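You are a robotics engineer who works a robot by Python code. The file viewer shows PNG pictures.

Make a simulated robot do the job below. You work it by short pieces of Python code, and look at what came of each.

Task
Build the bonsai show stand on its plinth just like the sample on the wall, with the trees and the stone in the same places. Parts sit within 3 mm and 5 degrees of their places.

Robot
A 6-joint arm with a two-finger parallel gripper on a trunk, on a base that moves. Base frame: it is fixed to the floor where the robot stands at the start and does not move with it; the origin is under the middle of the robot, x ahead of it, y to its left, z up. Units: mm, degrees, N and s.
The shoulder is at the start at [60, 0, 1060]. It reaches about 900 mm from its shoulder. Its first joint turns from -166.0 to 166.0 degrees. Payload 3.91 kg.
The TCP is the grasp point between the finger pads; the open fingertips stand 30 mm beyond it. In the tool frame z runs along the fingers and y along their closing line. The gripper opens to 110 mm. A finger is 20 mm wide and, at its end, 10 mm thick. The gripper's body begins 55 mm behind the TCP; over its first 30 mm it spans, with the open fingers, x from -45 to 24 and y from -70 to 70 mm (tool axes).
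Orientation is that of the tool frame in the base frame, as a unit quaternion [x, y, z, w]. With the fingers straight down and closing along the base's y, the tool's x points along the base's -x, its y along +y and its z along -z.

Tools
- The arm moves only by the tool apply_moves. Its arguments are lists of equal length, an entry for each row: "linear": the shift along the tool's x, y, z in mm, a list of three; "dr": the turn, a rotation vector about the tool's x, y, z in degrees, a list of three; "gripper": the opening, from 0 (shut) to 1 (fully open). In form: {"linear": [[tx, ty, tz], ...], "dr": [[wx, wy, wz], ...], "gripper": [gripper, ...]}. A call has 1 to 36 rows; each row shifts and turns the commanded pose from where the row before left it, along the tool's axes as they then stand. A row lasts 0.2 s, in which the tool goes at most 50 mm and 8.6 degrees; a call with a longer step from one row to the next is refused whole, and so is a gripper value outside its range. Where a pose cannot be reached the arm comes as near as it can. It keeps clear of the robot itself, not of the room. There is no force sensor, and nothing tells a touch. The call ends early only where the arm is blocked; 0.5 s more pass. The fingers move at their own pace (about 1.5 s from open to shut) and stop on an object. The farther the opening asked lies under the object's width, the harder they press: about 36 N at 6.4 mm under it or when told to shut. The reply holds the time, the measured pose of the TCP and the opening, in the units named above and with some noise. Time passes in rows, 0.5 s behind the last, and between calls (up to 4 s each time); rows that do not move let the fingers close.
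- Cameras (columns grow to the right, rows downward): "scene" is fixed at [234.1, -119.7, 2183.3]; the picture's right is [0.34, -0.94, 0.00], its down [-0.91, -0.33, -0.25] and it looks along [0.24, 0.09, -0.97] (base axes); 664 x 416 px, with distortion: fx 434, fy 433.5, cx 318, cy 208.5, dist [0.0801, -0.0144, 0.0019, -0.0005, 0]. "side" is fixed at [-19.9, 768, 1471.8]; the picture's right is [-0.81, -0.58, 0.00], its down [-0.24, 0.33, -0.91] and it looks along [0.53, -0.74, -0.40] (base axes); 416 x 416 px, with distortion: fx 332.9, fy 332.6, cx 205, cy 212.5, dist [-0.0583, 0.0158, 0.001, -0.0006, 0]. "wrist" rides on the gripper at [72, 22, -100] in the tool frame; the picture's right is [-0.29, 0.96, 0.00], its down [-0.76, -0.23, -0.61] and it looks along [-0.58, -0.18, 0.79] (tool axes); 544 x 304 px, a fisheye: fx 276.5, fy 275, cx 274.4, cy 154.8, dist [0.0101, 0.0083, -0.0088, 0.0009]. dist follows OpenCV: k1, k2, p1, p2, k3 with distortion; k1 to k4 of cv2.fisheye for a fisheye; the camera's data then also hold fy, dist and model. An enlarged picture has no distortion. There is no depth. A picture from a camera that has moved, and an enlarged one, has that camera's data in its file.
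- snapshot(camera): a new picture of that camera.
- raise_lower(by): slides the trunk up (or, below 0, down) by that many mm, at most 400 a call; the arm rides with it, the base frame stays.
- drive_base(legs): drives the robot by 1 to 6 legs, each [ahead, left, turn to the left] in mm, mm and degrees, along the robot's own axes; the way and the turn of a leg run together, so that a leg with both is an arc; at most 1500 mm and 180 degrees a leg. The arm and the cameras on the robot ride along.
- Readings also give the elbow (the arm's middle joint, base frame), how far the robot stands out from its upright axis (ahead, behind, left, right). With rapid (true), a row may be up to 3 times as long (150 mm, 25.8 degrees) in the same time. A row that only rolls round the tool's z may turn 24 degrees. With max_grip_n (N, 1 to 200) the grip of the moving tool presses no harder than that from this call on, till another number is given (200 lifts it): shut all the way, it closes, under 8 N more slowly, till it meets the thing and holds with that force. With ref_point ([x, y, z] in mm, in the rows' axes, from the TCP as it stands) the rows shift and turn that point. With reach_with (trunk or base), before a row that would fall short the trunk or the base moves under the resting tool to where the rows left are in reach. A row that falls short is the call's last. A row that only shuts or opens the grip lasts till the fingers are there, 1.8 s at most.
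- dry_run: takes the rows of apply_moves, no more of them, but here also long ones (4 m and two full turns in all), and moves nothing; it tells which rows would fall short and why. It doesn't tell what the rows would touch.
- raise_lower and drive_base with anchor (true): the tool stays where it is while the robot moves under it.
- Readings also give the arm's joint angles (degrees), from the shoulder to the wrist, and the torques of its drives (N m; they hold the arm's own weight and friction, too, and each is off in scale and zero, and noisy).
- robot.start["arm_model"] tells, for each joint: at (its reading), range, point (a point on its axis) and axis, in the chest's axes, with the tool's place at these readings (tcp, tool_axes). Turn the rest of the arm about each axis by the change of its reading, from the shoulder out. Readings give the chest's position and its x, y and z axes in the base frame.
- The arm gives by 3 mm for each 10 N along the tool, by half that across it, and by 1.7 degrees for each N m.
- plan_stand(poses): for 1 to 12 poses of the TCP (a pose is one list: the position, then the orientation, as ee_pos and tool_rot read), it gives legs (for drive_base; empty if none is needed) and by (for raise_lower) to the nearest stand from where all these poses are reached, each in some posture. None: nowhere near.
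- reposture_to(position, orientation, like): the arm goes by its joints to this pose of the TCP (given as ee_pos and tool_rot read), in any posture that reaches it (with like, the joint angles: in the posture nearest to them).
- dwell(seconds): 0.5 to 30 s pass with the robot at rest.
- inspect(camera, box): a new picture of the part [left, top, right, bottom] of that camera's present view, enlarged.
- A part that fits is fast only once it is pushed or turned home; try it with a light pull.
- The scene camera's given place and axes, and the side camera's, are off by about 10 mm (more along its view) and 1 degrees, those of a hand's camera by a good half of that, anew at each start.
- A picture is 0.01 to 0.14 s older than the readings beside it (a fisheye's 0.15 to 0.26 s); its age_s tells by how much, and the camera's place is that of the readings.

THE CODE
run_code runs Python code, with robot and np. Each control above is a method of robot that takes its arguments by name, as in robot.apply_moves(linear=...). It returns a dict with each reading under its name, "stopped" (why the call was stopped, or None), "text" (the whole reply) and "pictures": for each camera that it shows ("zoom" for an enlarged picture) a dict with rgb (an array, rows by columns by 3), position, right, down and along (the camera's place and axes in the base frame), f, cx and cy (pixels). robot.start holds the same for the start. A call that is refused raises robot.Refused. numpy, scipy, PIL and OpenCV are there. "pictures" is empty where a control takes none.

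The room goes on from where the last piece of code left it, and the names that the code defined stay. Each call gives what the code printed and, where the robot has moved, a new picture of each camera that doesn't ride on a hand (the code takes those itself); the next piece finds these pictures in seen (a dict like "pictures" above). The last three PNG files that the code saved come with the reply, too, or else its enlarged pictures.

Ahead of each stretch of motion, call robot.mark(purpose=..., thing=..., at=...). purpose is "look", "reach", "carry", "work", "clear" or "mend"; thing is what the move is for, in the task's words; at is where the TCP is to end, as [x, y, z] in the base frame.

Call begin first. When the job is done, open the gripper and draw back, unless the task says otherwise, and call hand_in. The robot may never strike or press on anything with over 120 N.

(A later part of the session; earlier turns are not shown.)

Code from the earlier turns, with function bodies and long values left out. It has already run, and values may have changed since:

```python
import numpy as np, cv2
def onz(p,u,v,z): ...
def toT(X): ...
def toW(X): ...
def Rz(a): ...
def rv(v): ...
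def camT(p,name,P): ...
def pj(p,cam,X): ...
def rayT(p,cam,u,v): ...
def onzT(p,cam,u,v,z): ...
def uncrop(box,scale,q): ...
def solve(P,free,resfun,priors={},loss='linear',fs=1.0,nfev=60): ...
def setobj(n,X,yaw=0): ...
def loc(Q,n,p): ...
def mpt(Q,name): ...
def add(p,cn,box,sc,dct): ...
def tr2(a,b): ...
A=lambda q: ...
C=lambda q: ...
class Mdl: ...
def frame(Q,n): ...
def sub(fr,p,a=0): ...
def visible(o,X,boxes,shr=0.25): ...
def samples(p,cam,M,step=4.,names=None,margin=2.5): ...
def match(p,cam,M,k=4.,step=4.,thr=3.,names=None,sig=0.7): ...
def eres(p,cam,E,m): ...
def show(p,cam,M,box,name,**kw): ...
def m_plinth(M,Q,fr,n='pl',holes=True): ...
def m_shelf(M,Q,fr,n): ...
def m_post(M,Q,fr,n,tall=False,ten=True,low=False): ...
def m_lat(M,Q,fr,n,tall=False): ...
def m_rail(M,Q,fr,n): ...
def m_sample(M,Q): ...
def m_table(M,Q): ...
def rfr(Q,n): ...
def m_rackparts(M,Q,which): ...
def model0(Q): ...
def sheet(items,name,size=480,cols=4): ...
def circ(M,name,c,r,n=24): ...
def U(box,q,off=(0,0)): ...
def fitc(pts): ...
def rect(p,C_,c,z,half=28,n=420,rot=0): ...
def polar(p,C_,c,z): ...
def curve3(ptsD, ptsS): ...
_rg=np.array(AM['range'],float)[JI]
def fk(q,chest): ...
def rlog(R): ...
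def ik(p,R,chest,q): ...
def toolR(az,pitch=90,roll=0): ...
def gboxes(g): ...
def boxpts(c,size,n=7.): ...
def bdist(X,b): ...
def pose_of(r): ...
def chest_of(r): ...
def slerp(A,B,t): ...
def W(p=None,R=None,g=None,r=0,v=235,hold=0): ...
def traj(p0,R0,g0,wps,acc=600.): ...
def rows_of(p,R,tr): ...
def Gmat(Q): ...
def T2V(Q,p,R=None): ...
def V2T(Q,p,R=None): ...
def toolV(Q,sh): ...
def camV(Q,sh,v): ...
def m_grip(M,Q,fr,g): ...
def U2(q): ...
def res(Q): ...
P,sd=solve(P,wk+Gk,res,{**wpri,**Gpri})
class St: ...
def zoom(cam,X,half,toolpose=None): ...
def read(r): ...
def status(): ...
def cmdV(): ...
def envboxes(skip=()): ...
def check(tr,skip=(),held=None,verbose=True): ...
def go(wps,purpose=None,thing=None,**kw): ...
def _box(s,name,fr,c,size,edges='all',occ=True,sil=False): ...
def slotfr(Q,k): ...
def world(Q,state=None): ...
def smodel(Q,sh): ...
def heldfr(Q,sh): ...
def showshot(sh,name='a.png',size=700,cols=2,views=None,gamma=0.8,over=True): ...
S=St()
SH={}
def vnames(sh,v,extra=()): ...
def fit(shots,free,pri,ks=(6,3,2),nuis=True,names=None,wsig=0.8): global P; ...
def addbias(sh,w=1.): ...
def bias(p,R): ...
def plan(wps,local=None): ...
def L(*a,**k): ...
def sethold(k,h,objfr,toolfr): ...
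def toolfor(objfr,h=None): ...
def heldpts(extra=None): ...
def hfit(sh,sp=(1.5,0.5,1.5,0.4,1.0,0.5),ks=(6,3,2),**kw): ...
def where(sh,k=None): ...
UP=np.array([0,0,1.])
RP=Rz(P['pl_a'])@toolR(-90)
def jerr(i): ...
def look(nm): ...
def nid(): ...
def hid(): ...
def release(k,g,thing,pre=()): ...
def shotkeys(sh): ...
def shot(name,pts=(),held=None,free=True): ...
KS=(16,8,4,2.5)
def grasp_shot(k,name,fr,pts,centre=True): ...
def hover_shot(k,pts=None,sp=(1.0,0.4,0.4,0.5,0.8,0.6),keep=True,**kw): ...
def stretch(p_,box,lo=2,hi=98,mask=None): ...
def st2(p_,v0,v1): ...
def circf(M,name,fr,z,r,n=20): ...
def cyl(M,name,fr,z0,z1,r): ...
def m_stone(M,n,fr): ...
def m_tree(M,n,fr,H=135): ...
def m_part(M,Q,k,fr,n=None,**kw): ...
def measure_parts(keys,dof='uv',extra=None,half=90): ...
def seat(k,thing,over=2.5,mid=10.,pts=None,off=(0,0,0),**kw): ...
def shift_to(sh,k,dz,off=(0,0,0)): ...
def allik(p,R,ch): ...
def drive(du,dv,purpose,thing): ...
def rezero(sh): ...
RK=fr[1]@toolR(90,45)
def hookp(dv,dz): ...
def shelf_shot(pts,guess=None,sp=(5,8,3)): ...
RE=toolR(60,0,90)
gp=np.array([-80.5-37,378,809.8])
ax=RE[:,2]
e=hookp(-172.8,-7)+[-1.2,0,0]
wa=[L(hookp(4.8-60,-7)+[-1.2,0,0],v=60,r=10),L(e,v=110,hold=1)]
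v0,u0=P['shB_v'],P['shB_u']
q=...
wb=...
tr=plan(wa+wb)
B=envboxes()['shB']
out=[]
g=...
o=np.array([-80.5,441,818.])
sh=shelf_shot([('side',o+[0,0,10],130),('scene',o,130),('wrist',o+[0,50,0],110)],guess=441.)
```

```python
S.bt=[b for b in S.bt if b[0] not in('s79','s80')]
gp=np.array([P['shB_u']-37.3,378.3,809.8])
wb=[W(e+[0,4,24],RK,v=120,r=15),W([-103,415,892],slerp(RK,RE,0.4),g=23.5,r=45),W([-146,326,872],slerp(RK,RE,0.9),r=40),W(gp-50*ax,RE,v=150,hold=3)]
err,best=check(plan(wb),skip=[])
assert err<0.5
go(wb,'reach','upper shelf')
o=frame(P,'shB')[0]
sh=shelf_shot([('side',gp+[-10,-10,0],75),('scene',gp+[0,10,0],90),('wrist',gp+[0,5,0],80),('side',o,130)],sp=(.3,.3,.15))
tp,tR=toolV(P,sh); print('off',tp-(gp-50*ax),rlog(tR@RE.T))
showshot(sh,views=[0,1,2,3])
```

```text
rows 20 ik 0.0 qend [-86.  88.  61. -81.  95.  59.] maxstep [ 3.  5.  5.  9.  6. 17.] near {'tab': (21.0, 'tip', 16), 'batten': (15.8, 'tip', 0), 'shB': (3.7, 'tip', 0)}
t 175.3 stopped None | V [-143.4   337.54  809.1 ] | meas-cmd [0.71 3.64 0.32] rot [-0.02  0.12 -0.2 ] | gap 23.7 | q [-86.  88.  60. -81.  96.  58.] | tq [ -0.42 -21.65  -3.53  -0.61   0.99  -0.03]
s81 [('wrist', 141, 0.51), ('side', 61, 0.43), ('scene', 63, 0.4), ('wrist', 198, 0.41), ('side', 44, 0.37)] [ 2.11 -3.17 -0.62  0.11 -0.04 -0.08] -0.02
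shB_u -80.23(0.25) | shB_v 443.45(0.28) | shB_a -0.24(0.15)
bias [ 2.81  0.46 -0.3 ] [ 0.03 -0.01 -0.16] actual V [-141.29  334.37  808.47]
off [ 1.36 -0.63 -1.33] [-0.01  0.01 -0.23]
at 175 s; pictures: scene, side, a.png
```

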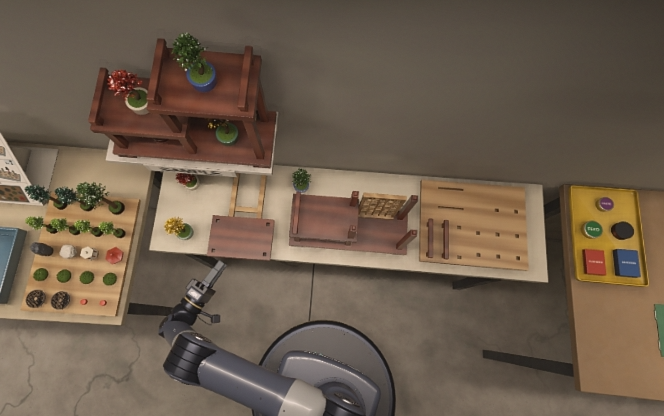

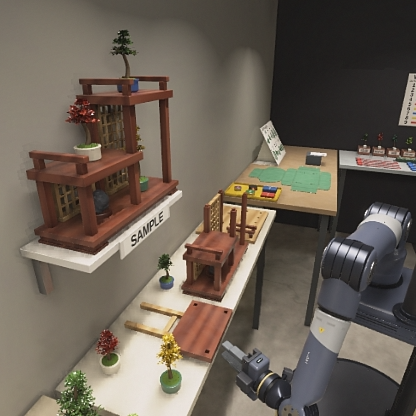

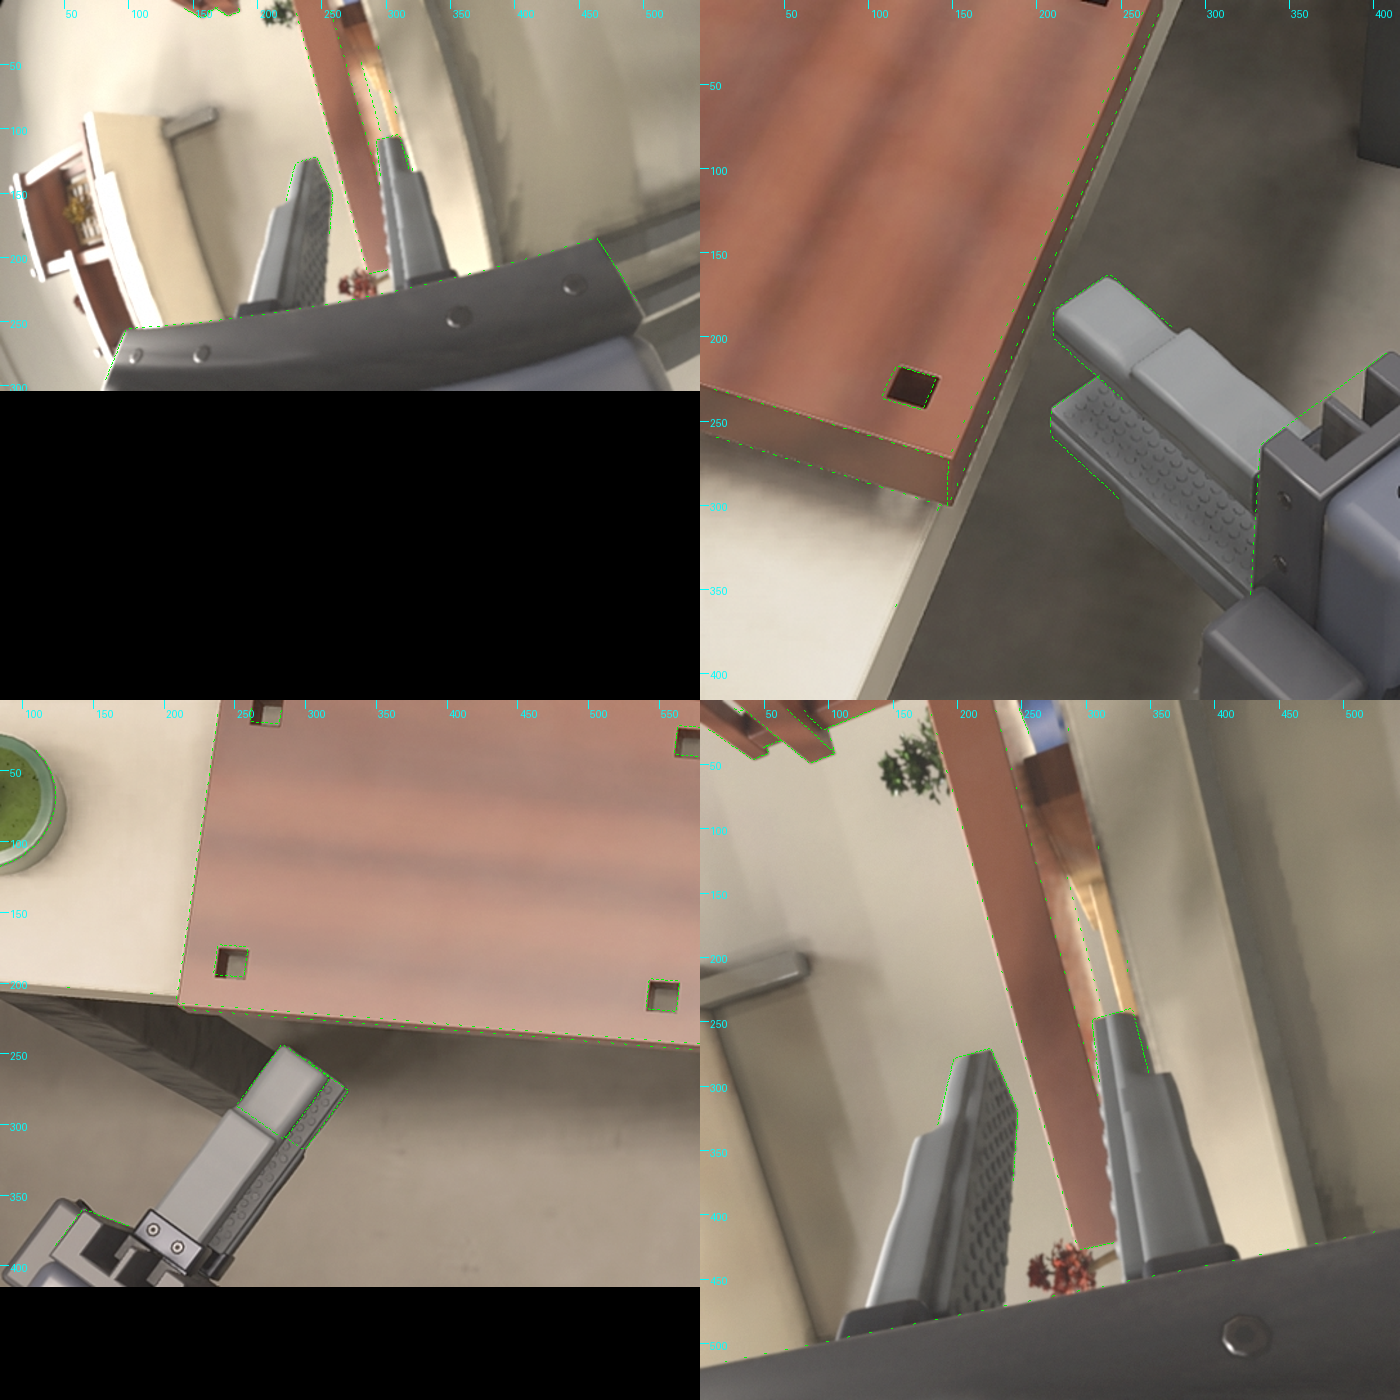

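```python
gp2=gp-3.2*ax
w=[L(gp-40*ax+[0,0,0.0],RE,v=50,r=4),L(gp2,RE,v=80,hold=1),W(g=0),W(hold=1)]
check(plan(w))
go(w,'reach','upper shelf')
fr=frame(P,'shB')
sh=grasp_shot('up','shB',fr,[('side',gp2,75),('scene',gp2+[0,10,0],90),('wrist',gp2+[0,5,0],80),('side',o,130)],centre=False)
showshot(sh,views=[0,1,2,3])
```

```text
rows 8 ik 0.0 qend [-81.  87.  62. -86.  92.  59.] maxstep [2. 0. 1. 1. 1. 0.] near {'tab': (3.7, 'tip', 4), 'batten': (-3.8, 'tip', 5), 'shB': (-8.0, 'tip', 6)}
t 177.3 stopped None | V [-120.75  379.18  809.97] | meas-cmd [ 1.32  4.12 -0.13] rot [-0.06  0.06  0.1 ] | gap 17.0 | q [-80.  87.  62. -86.  92.  59.] | tq [ -0.49 -23.8   -3.47  -0.8    1.33  -0.05]
s82 [('wrist', 124, 0.41), ('side', 64, 0.31), ('scene', 61, 0.4), ('wrist', 248, 0.54), ('side', 45, 0.21)] [ 1.9  -2.81 -0.15  0.1  -0.07  0.01] -0.04

bias [ 3.21  1.3  -0.28] [0.04 0.01 0.17] actual V [-118.85  376.37  809.82]
in hand [ 0.34 -8.24 77.4 ]
at 177 s; pictures: scene, side, a.png
```

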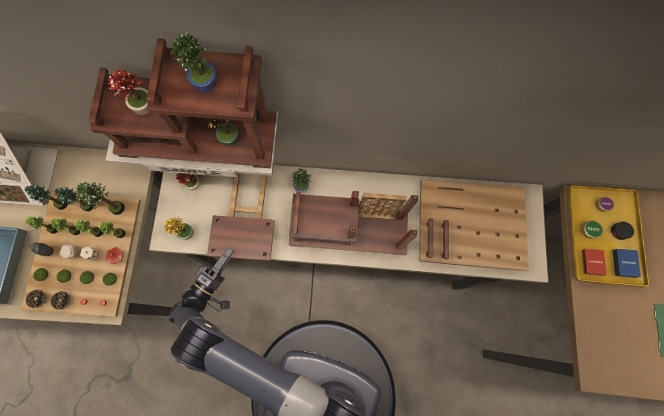

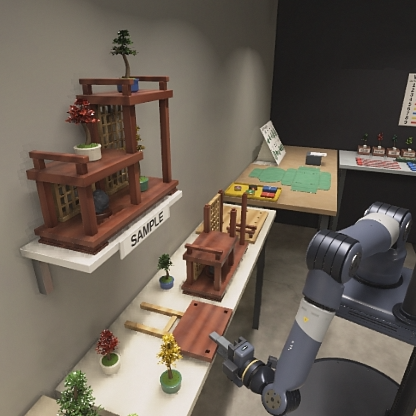

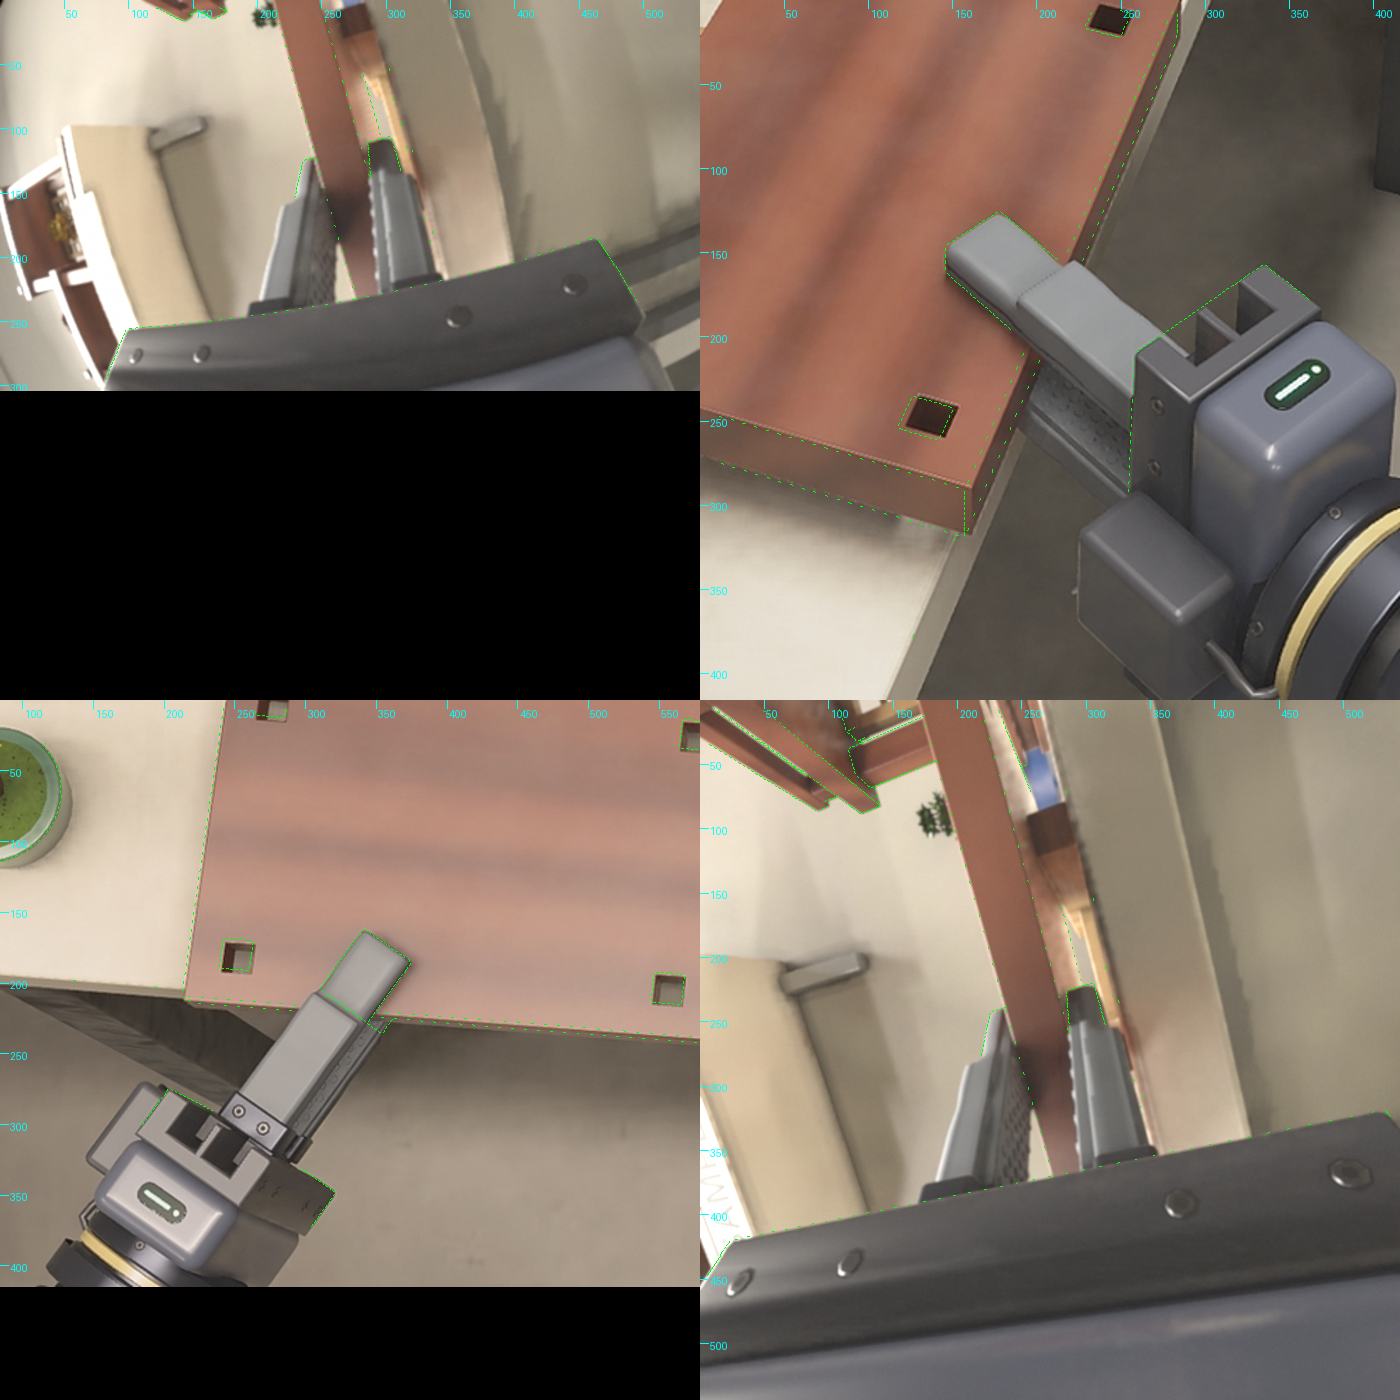

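```python
UO=(-0.1,0.15,0)
tp,tR=toolfor(sub(slotfr(P,'up'),UO,0.3)); print(tp,rlog(tR@RE.T))
g0=toolV(P,sh)[0]
w=[L(g0+[0,0,35],v=110,r=20),W([-92,378,1005],r=80),W([60,386,1084],r=80),W(tp+[-14,-8,42],tR,r=25),W(tp+19*UP,tR,v=90,hold=3)]
err,best=check(plan(w),held=(heldpts(),16.6))
print({k:v for k,v in best.items() if v[0]<40})
tr=plan(w); print(robot.dry_run(**rows_of(S.cp,S.cR,tr[:36]))['text'][:300])
```

```text
[ 298.11  430.96 1040.87] [0.01 0.02 0.56]
rows 19 ik 0.0 qend [ -24.   34.  125. -140.   74.   77.] maxstep [9. 7. 7. 9. 3. 3.] near {'@FUt': (12.0, 'held', 18), '@FU': (19.1, 'held', 15), '@LT': (20.5, 'held', 15), '@FR': (19.2, 'held', 18), '@BU': (19.1, 'held', 18), '@BR': (19.1, 'held', 15), '@FRt': (12.0, 'held', 15), '@BUt': (11.9, 'held', 18), '@BRt': (11.9, 'held', 15), 'tab': (11.7, 'fin', 0), 'batten': (-0.8, 'tip', 0)}
{('tab', 'arm'): (11.7, 'fin', 0), ('@RL', 'held'): (38.5, 'held', 5), ('@BU', 'held'): (19.1, 'held', 18), ('@BUt', 'held'): (11.9, 'held', 18), ('@FU', 'held'): (19.1, 'held', 15), ('@FUt', 'held'): (12.0, 'held', 18), ('@LT', 'held'): (20.5, 'held', 15), ('batten', 'arm'): (-0.8, 'tip', 0), ('batten', 'held'): (9.1, 'held', 0), ('@FR', 'held'): (19.2, 'held', 18), ('@FRt', 'held'): (12.0, 'held', 15), ('@BR', 'held'): (19.1, 'held', 15), ('@BRt', 'held'): (11.9, 'held', 15), ('@FU', 'arm'): (22.3, 'fin', 15), ('@FUt', 'arm'): (23.5, 'fin', 14)}
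every row is in reach
at 177 s; pictures: scene, side
```

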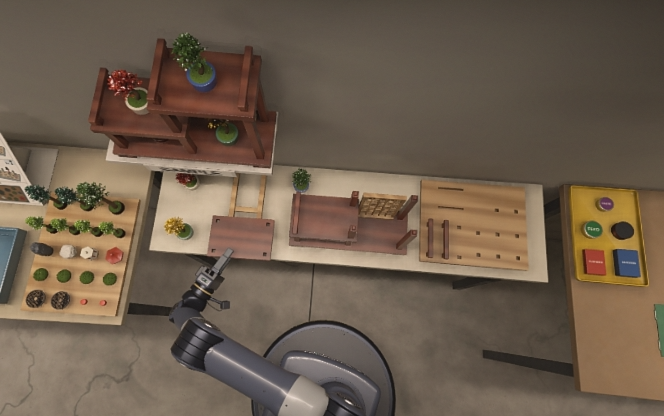

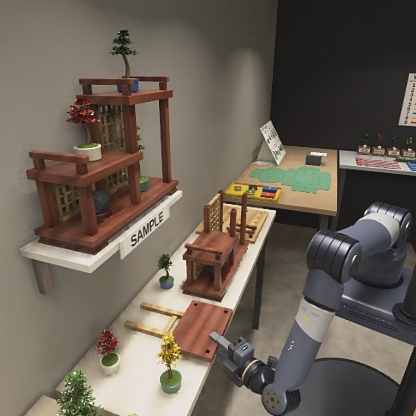

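```python
w=[L(g0+[0,0,35],v=110,r=20),W([-92,378,1005],r=80),W([60,386,1086],r=80),W(tp+[-16,-8,45],tR,r=22),W(tp+26*UP,tR,v=90,hold=3)]
go(w,'carry','upper shelf')
def uppts():
    o=slotfr(P,'up')[0]
    return [('side',o+[0,0,0],110),('scene',o+[0,0,10],85),('wrist',o+[-20,-45,-12],90)]
sh=hover_shot('up',uppts(),sp=(1,1,1,2,1,1))
showshot(sh)
```

```text
t 182.0 stopped None | V [ 294.68  429.52 1066.93] | meas-cmd [-0.8  -0.44 -0.12] rot [ 0.13  0.07 -0.31] | gap 17.0 | q [ -25.   32.  125. -138.   73.   75.] | tq [  0.14 -14.12  -4.63  -0.68   1.97   0.03]
s84 [('wrist', 337, 0.34), ('side', 279, 0.12), ('scene', 334, 0.28), ('wrist', 462, 0.43)] [ 1.83 -0.57  0.44  0.13  0.12 -0.06] -0.09
h83_0 1.03(0.10) | h83_1 -8.03(0.07) | h83_2 77.35(0.11) | h83_3 -0.13(0.06) | h83_4 -0.44(0.06) | h83_5 -0.02(0.05)
bias [ 1.03 -1.02  0.31] [ 0.21 -0.05 -0.43] actual V [ 296.51  428.95 1067.36]
part - place [-0.51 -2.64 26.53] rot [ 0.05 -0.02  0.22]
at 182 s; pictures: scene, side, a.png
```

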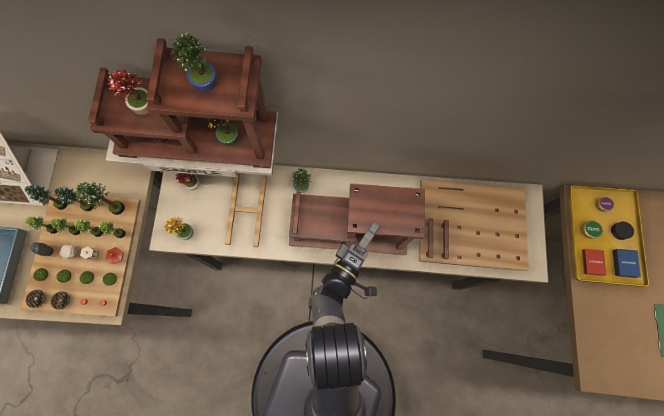

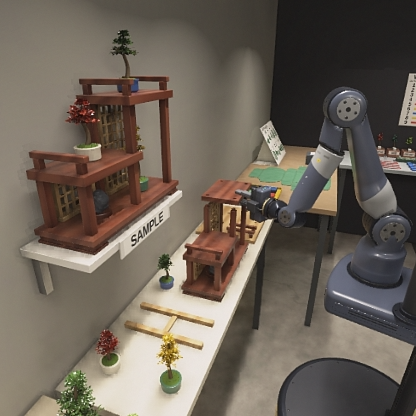

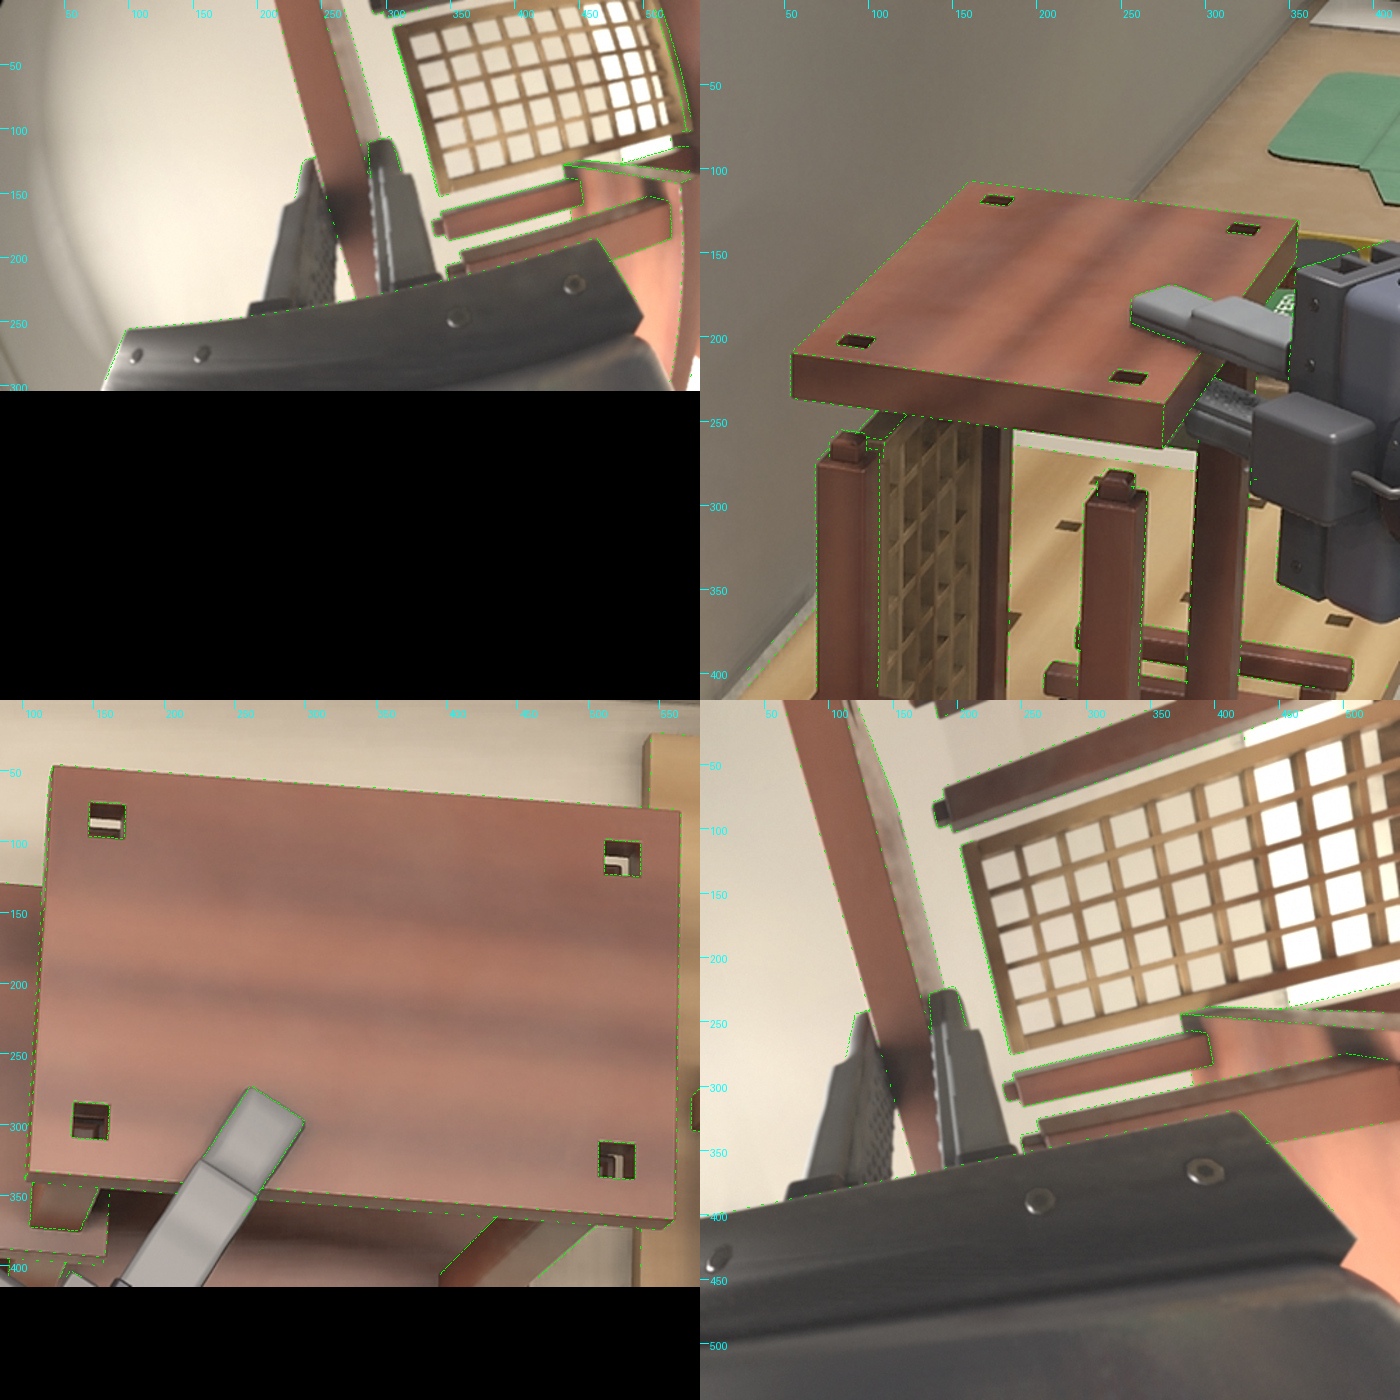

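```python
S.h0={k:P[k] for k in S.h0}
tp,tR=toolfor(sub(slotfr(P,'up'),UO,0.3))
go([L(tp+10.5*UP,tR,v=35,hold=3)],'carry','upper shelf')
sh=hover_shot('up',uppts(),sp=(.2,.2,.2,.2,.15,.15))
showshot(sh)
```

```text
t 183.4 stopped None | V [ 295.39  433.16 1052.03] | meas-cmd [-0.61  0.47  0.93] rot [ 0.19  0.1  -0.32] | gap 17.0 | q [ -25.   36.  124. -139.   75.   77.] | tq [ -0.4  -14.72  -3.92  -0.55   2.    -0.02]
s85 [('wrist', 350, 0.38), ('side', 288, 0.14), ('scene', 334, 0.29), ('wrist', 423, 0.56)] [ 2.61 -1.62 -0.55  0.13  0.2  -0.07] -0.09
h83_0 1.03(0.09) | h83_1 -8.03(0.07) | h83_2 77.39(0.09) | h83_3 -0.11(0.05) | h83_4 -0.45(0.06) | h83_5 -0.03(0.05)
bias [ 2.   -1.15  0.39] [ 0.27 -0.03 -0.52] actual V [ 297.99  431.54 1051.48]
part - place [ 1.   -0.   10.63] rot [ 0.07 -0.    0.22]
at 183 s; pictures: scene, side, a.png
```

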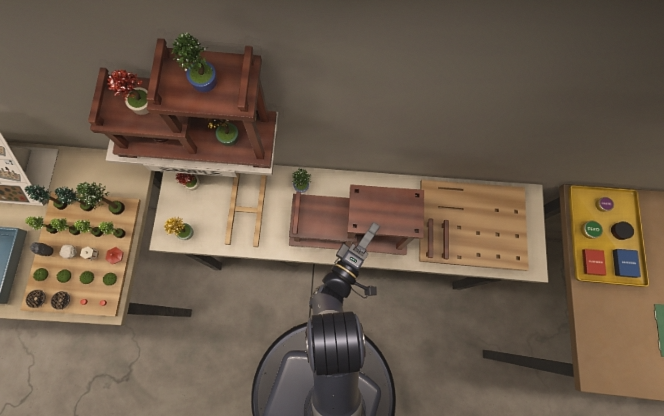

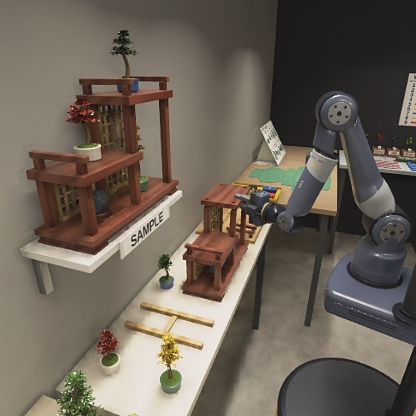

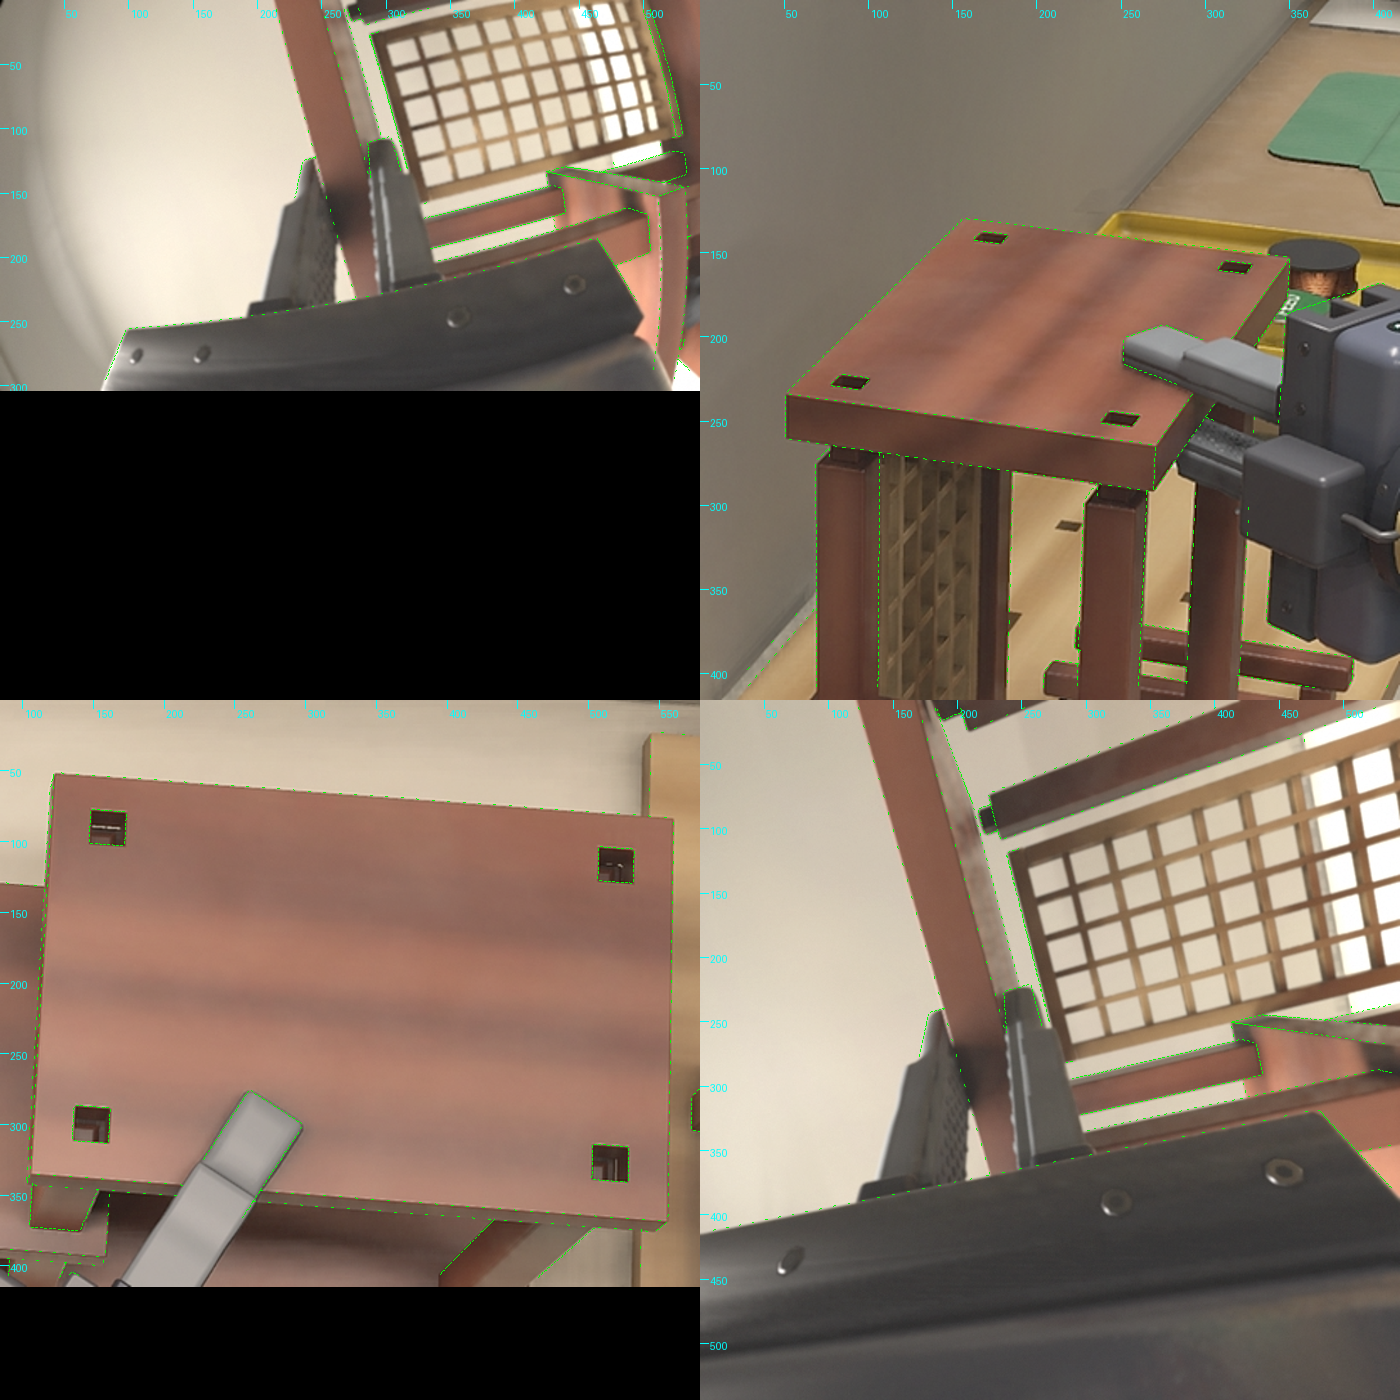

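```python
tp,tR=toolfor(sub(slotfr(P,'up'),UO,0.3))
go([L(tp+9.3*UP,tR,v=8,r=0.5),L(tp-0.8*UP,v=18,hold=3)],'work','upper shelf')
sh=hover_shot('up',uppts(),sp=(.4,.3,.4,.6,.3,.4),keep=False)
print('tool-seat',toolV(P,sh)[0]-tp)
showshot(sh)
```

```text
t 184.9 stopped None | V [ 295.09  432.09 1040.73] | meas-cmd [ 0.09 -0.69  0.98] rot [ 0.36 -0.1  -0.44] | gap 17.0 | q [ -25.   38.  124. -139.   77.   79.] | tq [ -0.13 -14.16  -3.08  -0.38   1.45   0.06]
s86 [('wrist', 326, 0.39), ('side', 282, 0.14), ('scene', 322, 0.27), ('wrist', 338, 0.58)] [ 0.95 -0.39  0.23  0.06  0.22  0.1 ] -0.26
h83_0 0.96(0.10) | h83_1 -7.88(0.08) | h83_2 77.56(0.10) | h83_3 -0.21(0.06) | h83_4 -0.51(0.06) | h83_5 -0.16(0.06)
part - place [-0.88  0.28  0.1 ] rot [ 0.04 -0.08  0.22]
tool-seat [-0.96  0.06  0.02]
at 185 s; pictures: scene, side, a.png
```

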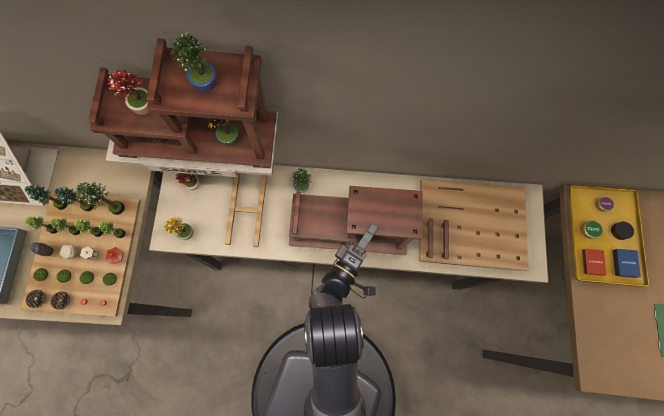

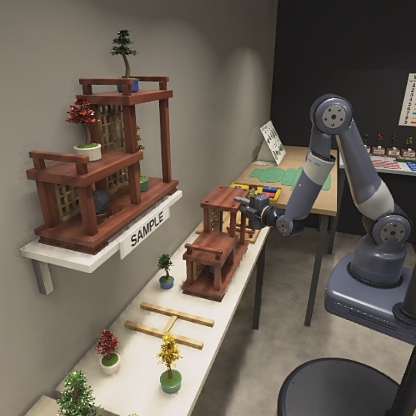

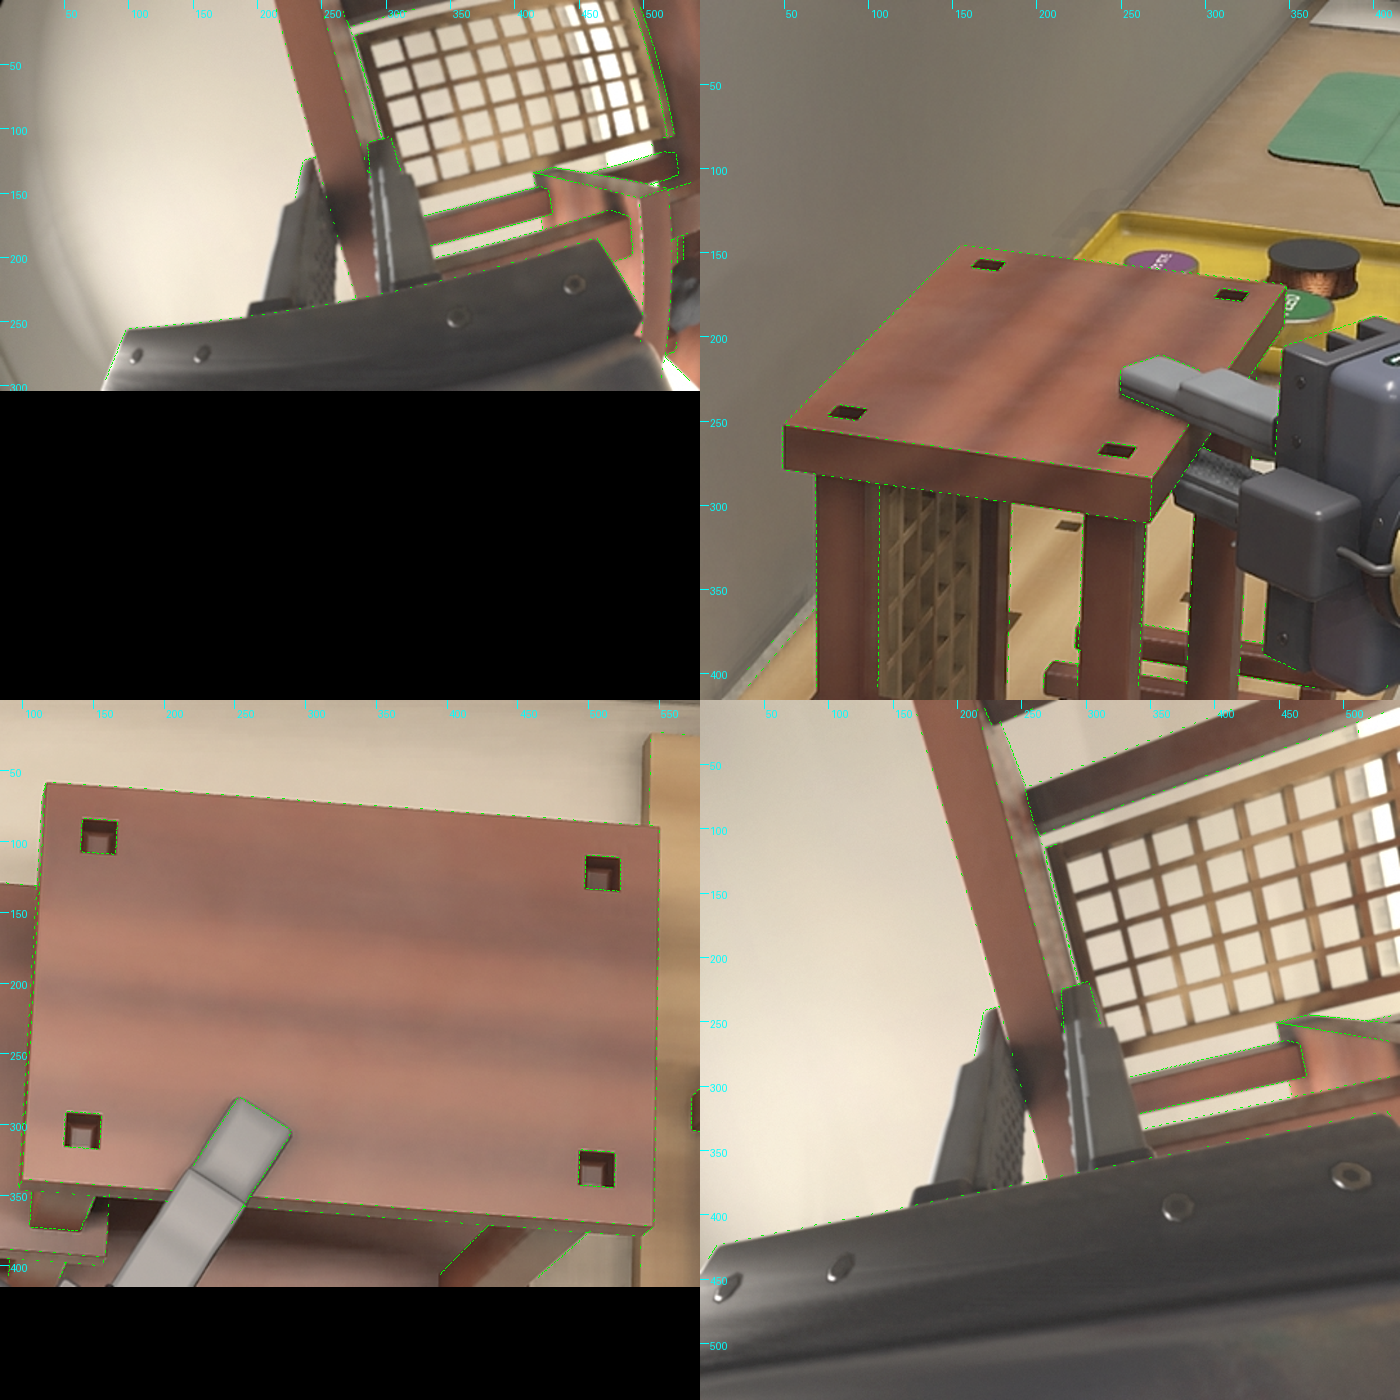

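```python
print(RP, S.rack)
for n in S.rack: print(n,rfr(P,n)[0],rlog(rfr(P,n)[1]))
for k in('RM','RR'): print(k,slotfr(P,k)[0])
for k,s in SH.items():
    if s.get('held') and s['held'][0]=='RL':
        h=s['held'][1]; print(k,h,np.array([P[h+'_%d'%i] for i in range(6)]),s['g'],toolV(P,s)[0]); 
print({k:round(float(P[k]),2) for k in P if k.startswith('r') and not k.startswith('rack')})
for R_ in (RP,RP@Rz(180)):
  for p in (rfr(P,'r1')[0]+38*UP, slotfr(P,'RM')[0]+38*UP, slotfr(P,'RR')[0]+38*UP):
    print(p,[q.round(0) for q in allik(*V2T(P,p,R_),S.chest)])
print(_rg)
```

```text
[[-0.01 -1.   -0.  ]
 [-1.    0.01 -0.  ]
 [ 0.    0.   -1.  ]] ['r1', 'r2']
r1 [510.78 482.65 800.91] [ 0.    0.   -0.29]
r2 [558.82 482.4  800.91] [ 0.    0.   -0.27]
RM [ 256.55  498.47 1049.1 ]
RR [ 416.55  497.62 1049.1 ]
s51 h50 [-1.38 -0.02 38.19 -0.1   0.46 -0.05] 12.5 [ 92.85 498.12 987.03]
s52 h50 [-1.38 -0.02 38.19 -0.1   0.46 -0.05] 12.5 [ 93.73 497.91 970.36]
{'r1_u': 510.78, 'r1_v': 482.65, 'r1_a': -0.0, 'r2_u': 558.82, 'r2_v': 482.4, 'r2_a': 0.01, 'r3_u': 606.8, 'r3_v': 482.13, 'r3_a': 0.02, 'railH': 31.86, 'railT': 11.2, 'railW': 12.9, 'railL': 122.74, 'railZ': -54.96, 'railX': 22.79, 'railY': 55.15}
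[510.78 482.65 838.91] [array([ 13.,  63.,  62.,   0.,  55., -28.])]
[ 256.55  498.47 1087.1 ] [array([-14.,  36.,  64.,   0.,  80.,  -2.])]
[ 416.55  497.62 1087.1 ] [array([  3.,  41.,  56.,   0.,  83., -19.])]
[510.78 482.65 838.91] [array([ 13.,  63.,  62.,   0.,  55., 152.])]
[ 256.55  498.47 1087.1 ] []
[ 416.55  497.62 1087.1 ] [array([  3.,  41.,  56.,   0.,  83., 161.])]
[[-164.  164.]
 [ -84.  118.]
 [   2.  152.]
 [-164.  164.]
 [-115.  115.]
 [-172.  172.]]
at 185 s; pictures: none, as the robot has not moved
```

```python
p0,R0=toolV(P,sh); rp=rfr(P,'r2')[0]+38*UP
w=[L(p0-48*ax,g=36,v=130,r=18),W([375,352,1015],slerp(RE,RP,0.42),r=70),W([535,425,915],slerp(RE,RP,0.9),r=50),W(rp+45*UP,RP,r=15),W(rp+32*UP,RP,v=100,hold=3)]
S.built.append('up')
err,best=check(plan(w)); S.built.remove('up')
print({k:v for k,v in best.items() if v[0]<45})
tr=plan(w); print(robot.dry_run(**rows_of(S.cp,S.cR,tr[:36]))['text'][:300])
def qpath(tr):
    q=S.q.copy()
    for p,R,g in tr:
        q,e=ik(p,R,S.chest,q); print(T2V(P,p).round(0),q.round(0),round(e,1))
qpath(tr)
```

```text
rows 20 ik 0.0 qend [ 17.  63.  55.  -0.  62. -33.] maxstep [ 6.  9. 14. 24. 11. 23.] near {'@FU': (20.4, 'tip', 0), '@FRt': (18.7, 'box', 11), '@FR': (15.8, 'motor', 12), 'r1': (14.1, 'tip', 19), 'r2': (12.4, 'tip', 16), '@up': (3.7, 'box', 11)}
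{('rack', 'arm'): (39.6, 'tip', 16), ('r1', 'arm'): (14.1, 'tip', 19), ('r1g', 'arm'): (38.0, 'tip', 19), ('r2', 'arm'): (12.4, 'tip', 16), ('r2g', 'arm'): (37.1, 'tip', 16), ('@FU', 'arm'): (20.4, 'tip', 0), ('@FUt', 'arm'): (26.7, 'tip', 0), ('@FR', 'arm'): (15.8, 'motor', 12), ('@FRt', 'arm'): (18.7, 'box', 11), ('@up', 'arm'): (3.7, 'box', 11)}
every row is in reach
[ 286.  419. 1040.] [ -27.   38.  126. -138.   78.   79.] 0.0
[ 275.  397. 1040.] [ -31.   37.  130. -134.   80.   80.] 0.0
[ 285.  386. 1037.] [ -31.   33.  131. -130.   74.   81.] 0.0
[ 303.  379. 1032.] [ -28.   29.  131. -127.   66.   80.] 0.0
[ 322.  372. 1028.] [ -25.   25.  131. -124.   57.   77.] 0.0
[ 340.  365. 1023.] [ -21.   21.  130. -119.   48.   73.] 0.0
[ 359.  360. 1018.] [ -16.   19.  128. -112.   39.   67.] 0.0
[ 379.  361. 1009.] [ -10.   18.  125. -103.   31.   58.] 0.0
[402. 367. 996.] [ -5.  20. 120. -89.  25.  44.] 0.0
[427. 377. 981.] [  1.  24. 114. -69.  22.  24.] 0.0
[452. 389. 966.] [  5.  28. 107. -45.  23.   1.] 0.0
[476. 400. 950.] [  9.  33.  99. -26.  27. -16.] 0.0
[501. 411. 935.] [ 12.  39.  91. -14.  35. -27.] 0.0
[525. 425. 919.] [ 15.  45.  81.  -7.  44. -32.] 0.0
[545. 455. 899.] [ 17.  54.  67.  -3.  55. -33.] 0.0
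[556. 480. 883.] [ 17.  61.  56.  -0.  62. -33.] 0.0
[557. 483. 871.] [ 17.  63.  55.  -0.  62. -33.] 0.0
[557. 483. 871.] [ 17.  63.  55.  -0.  62. -33.] 0.0
[557. 483. 871.] [ 17.  63.  55.  -0.  62. -33.] 0.0
[557. 483. 871.] [ 17.  63.  55.  -0.  62. -33.] 0.0
at 185 s; pictures: scene, side
```

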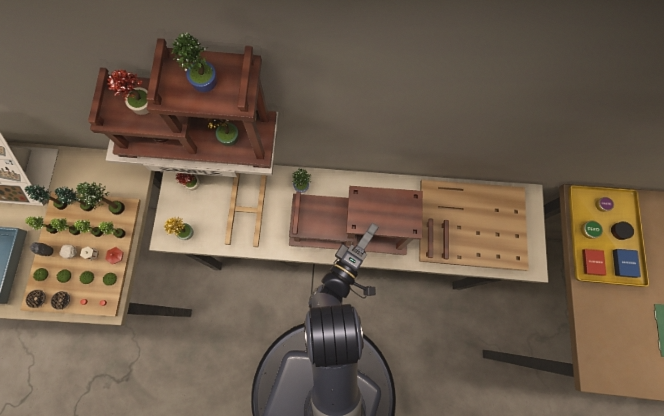

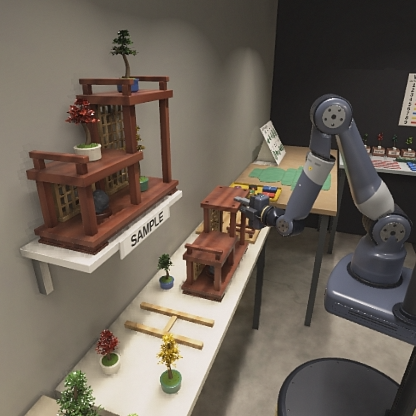

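```python
w=[L(p0-50*ax,g=36,v=130,r=18),W([385,345,1020],slerp(RE,RP,0.4),r=70),W([550,372,935],slerp(RE,RP,0.88),r=60),W(rp+50*UP+[0,-8,0],RP,r=18),W(rp+32*UP,RP,v=100,hold=3)]
S.built.append('up')
err,best=check(plan(w)); S.built.remove('up')
near={k:v for k,v in best.items() if v[0]<45}; print(near)
assert err<0.5 and best[('@up','arm')][0]>22
release('up',36,'upper shelf')
go(w,'reach','rail')
sh=shot(nid(),[('side',rp,60),('scene',rp,70),('wrist',rp,80)]); fit([sh],[],{},ks=(24,)+KS); addbias(sh)
print(measure_parts(['up'],half=110))
showshot(sh)
```

```text
rows 21 ik 0.0 qend [ 17.  63.  55.  -0.  62. -33.] maxstep [ 6.  8. 12. 27. 10. 26.] near {'@FU': (20.3, 'tip', 1), 'r1': (14.1, 'tip', 20), 'r2': (12.4, 'tip', 17), '@up': (6.2, 'tip', 0)}
{('rack', 'arm'): (39.6, 'tip', 17), ('r1', 'arm'): (14.1, 'tip', 20), ('r1g', 'arm'): (38.0, 'tip', 20), ('r2', 'arm'): (12.4, 'tip', 17), ('r2g', 'arm'): (37.1, 'tip', 17), ('@FU', 'arm'): (20.3, 'tip', 1), ('@FUt', 'arm'): (26.7, 'tip', 0), ('@up', 'arm'): (6.2, 'tip', 0)}
Traceback (most recent call last):
  File "code96", line 5, in <module>
    assert err<0.5 and best[('@up','arm')][0]>22
           ^^^^^^^^^^^^^^^^^^^^^^^^^^^^^^^^^^^^^
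AssertionError
at 185 s; pictures: none, as the robot has not moved
```

```python
def clr(tr,held=None,skip=(),g0=None,q0=None,chest=None,show_q=True,rate=14):
    B=envboxes(skip); q=(S.q if q0 is None else q0).copy(); g=S.gap if g0 is None else g0; ch=chest or S.chest; out=[]
    for i,(p,R,gc) in enumerate(tr):
        q,e=ik(p,R,ch,q); _,_,a,b,c=fk(q,ch); g=g+np.clip(max(gc,held[1] if held else 0)-g,-rate,rate); pv,Rv=T2V(P,p,R)
        parts=[(n,pv+boxpts(cc,s)@Rv.T,0) for n,cc,s in gboxes(g)]+[('fore',np.array([T2V(P,x) for x in np.linspace(b,c,12)]),50),('upper',np.array([T2V(P,x) for x in np.linspace(a,b,10)]),62)]
        if held: parts.append(('held',pv+held[0]@Rv.T,0))
        X=np.vstack([x for _,x,_ in parts]); nm=np.concatenate([[n]*len(x) for n,x,_ in parts]); rad=np.concatenate([[r]*len(x) for _,x,r in parts]); best=[]
        for n,bs in B.items():
            for bb in bs:
                if bdist(pv[None],bb)[0]>520: continue
                d=bdist(X,bb)-rad; j=d.argmin(); best.append((round(float(d[j]),1),n,str(nm[j])))
        best.sort(); b2=[best[0]]+[x for x in best if x[1]!=best[0][1]][:1]; out.append(best[0][0])
        print(i,pv.round(0),q.round(0) if show_q else '','' if e<0.1 else 'IK %.1f'%e,*b2)
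    return out
S.built.append('up'); d=clr(plan(w),g0=36); S.built.remove('up')
```

```text
0 [ 286.  419. 1040.] [ -27.   38.  126. -138.   78.   79.]  (8.8, '@up', 'tip') (20.4, '@FU', 'tip')
1 [ 274.  397. 1040.] [ -31.   37.  130. -134.   80.   80.]  (10.5, '@up', 'tip') (20.9, '@FU', 'tip')
2 [ 285.  384. 1038.] [ -31.   33.  131. -131.   75.   81.]  (18.9, '@up', 'tip') (38.2, '@FU', 'tip')
3 [ 306.  376. 1034.] [ -28.   29.  132. -128.   66.   80.]  (26.0, '@up', 'tip') (59.3, '@FU', 'tip')
4 [ 327.  368. 1030.] [ -24.   24.  132. -126.   57.   78.]  (32.6, '@up', 'tip') (72.7, '@FR', 'tip')
5 [ 348.  359. 1026.] [ -19.   20.  131. -122.   48.   74.]  (40.7, '@up', 'tip') (62.2, '@FR', 'tip')
6 [ 370.  353. 1021.] [ -13.   17.  129. -116.   39.   68.]  (47.7, '@up', 'tip') (57.4, '@FR', 'tip')
7 [ 393.  350. 1013.] [  -7.   17.  126. -108.   30.   60.]  (53.1, '@up', 'tip') (59.6, '@FR', 'tip')
8 [ 417.  352. 1002.] [ -1.  18. 122. -94.  23.  46.]  (60.8, '@up', 'tip') (64.0, '@FR', 'tip')
9 [442. 356. 989.] [  4.  21. 117. -71.  19.  23.]  (60.4, '@up', 'motor') (69.5, '@FR', 'tip')
10 [468. 360. 976.] [  9.  25. 111. -45.  20.  -3.]  (49.6, '@up', 'motor') (61.2, '@FR', 'motor')
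11 [493. 364. 963.] [ 13.  29. 104. -25.  25. -22.]  (43.8, '@up', 'box') (56.9, '@FR', 'motor')
12 [519. 368. 950.] [ 17.  34.  97. -13.  32. -33.]  (51.0, '@up', 'motor') (63.4, '@FR', 'motor')
13 [540. 383. 934.] [ 19.  40.  87.  -7.  41. -37.]  (55.0, '@up', 'neck') (66.8, '@FR', 'rail')
14 [552. 419. 914.] [ 19.  49.  75.  -3.  51. -36.]  (49.8, 'r1', 'tip') (52.0, 'r2', 'tip')
15 [556. 458. 897.] [ 18.  56.  63.  -1.  59. -34.]  (34.8, 'r1', 'tip') (35.5, 'r2', 'tip')
16 [557. 477. 882.] [ 17.  61.  57.  -0.  63. -33.]  (21.5, 'r2', 'tip') (22.4, 'r1', 'tip')
17 [557. 483. 871.] [ 17.  63.  55.  -0.  62. -33.]  (12.4, 'r2', 'tip') (14.1, 'r1', 'tip')
18 [557. 483. 871.] [ 17.  63.  55.  -0.  62. -33.]  (12.4, 'r2', 'tip') (14.1, 'r1', 'tip')
19 [557. 483. 871.] [ 17.  63.  55.  -0.  62. -33.]  (12.4, 'r2', 'tip') (14.1, 'r1', 'tip')
20 [557. 483. 871.] [ 17.  63.  55.  -0.  62. -33.]  (12.4, 'r2', 'tip') (14.1, 'r1', 'tip')
at 185 s; pictures: none, as the robot has not moved
```

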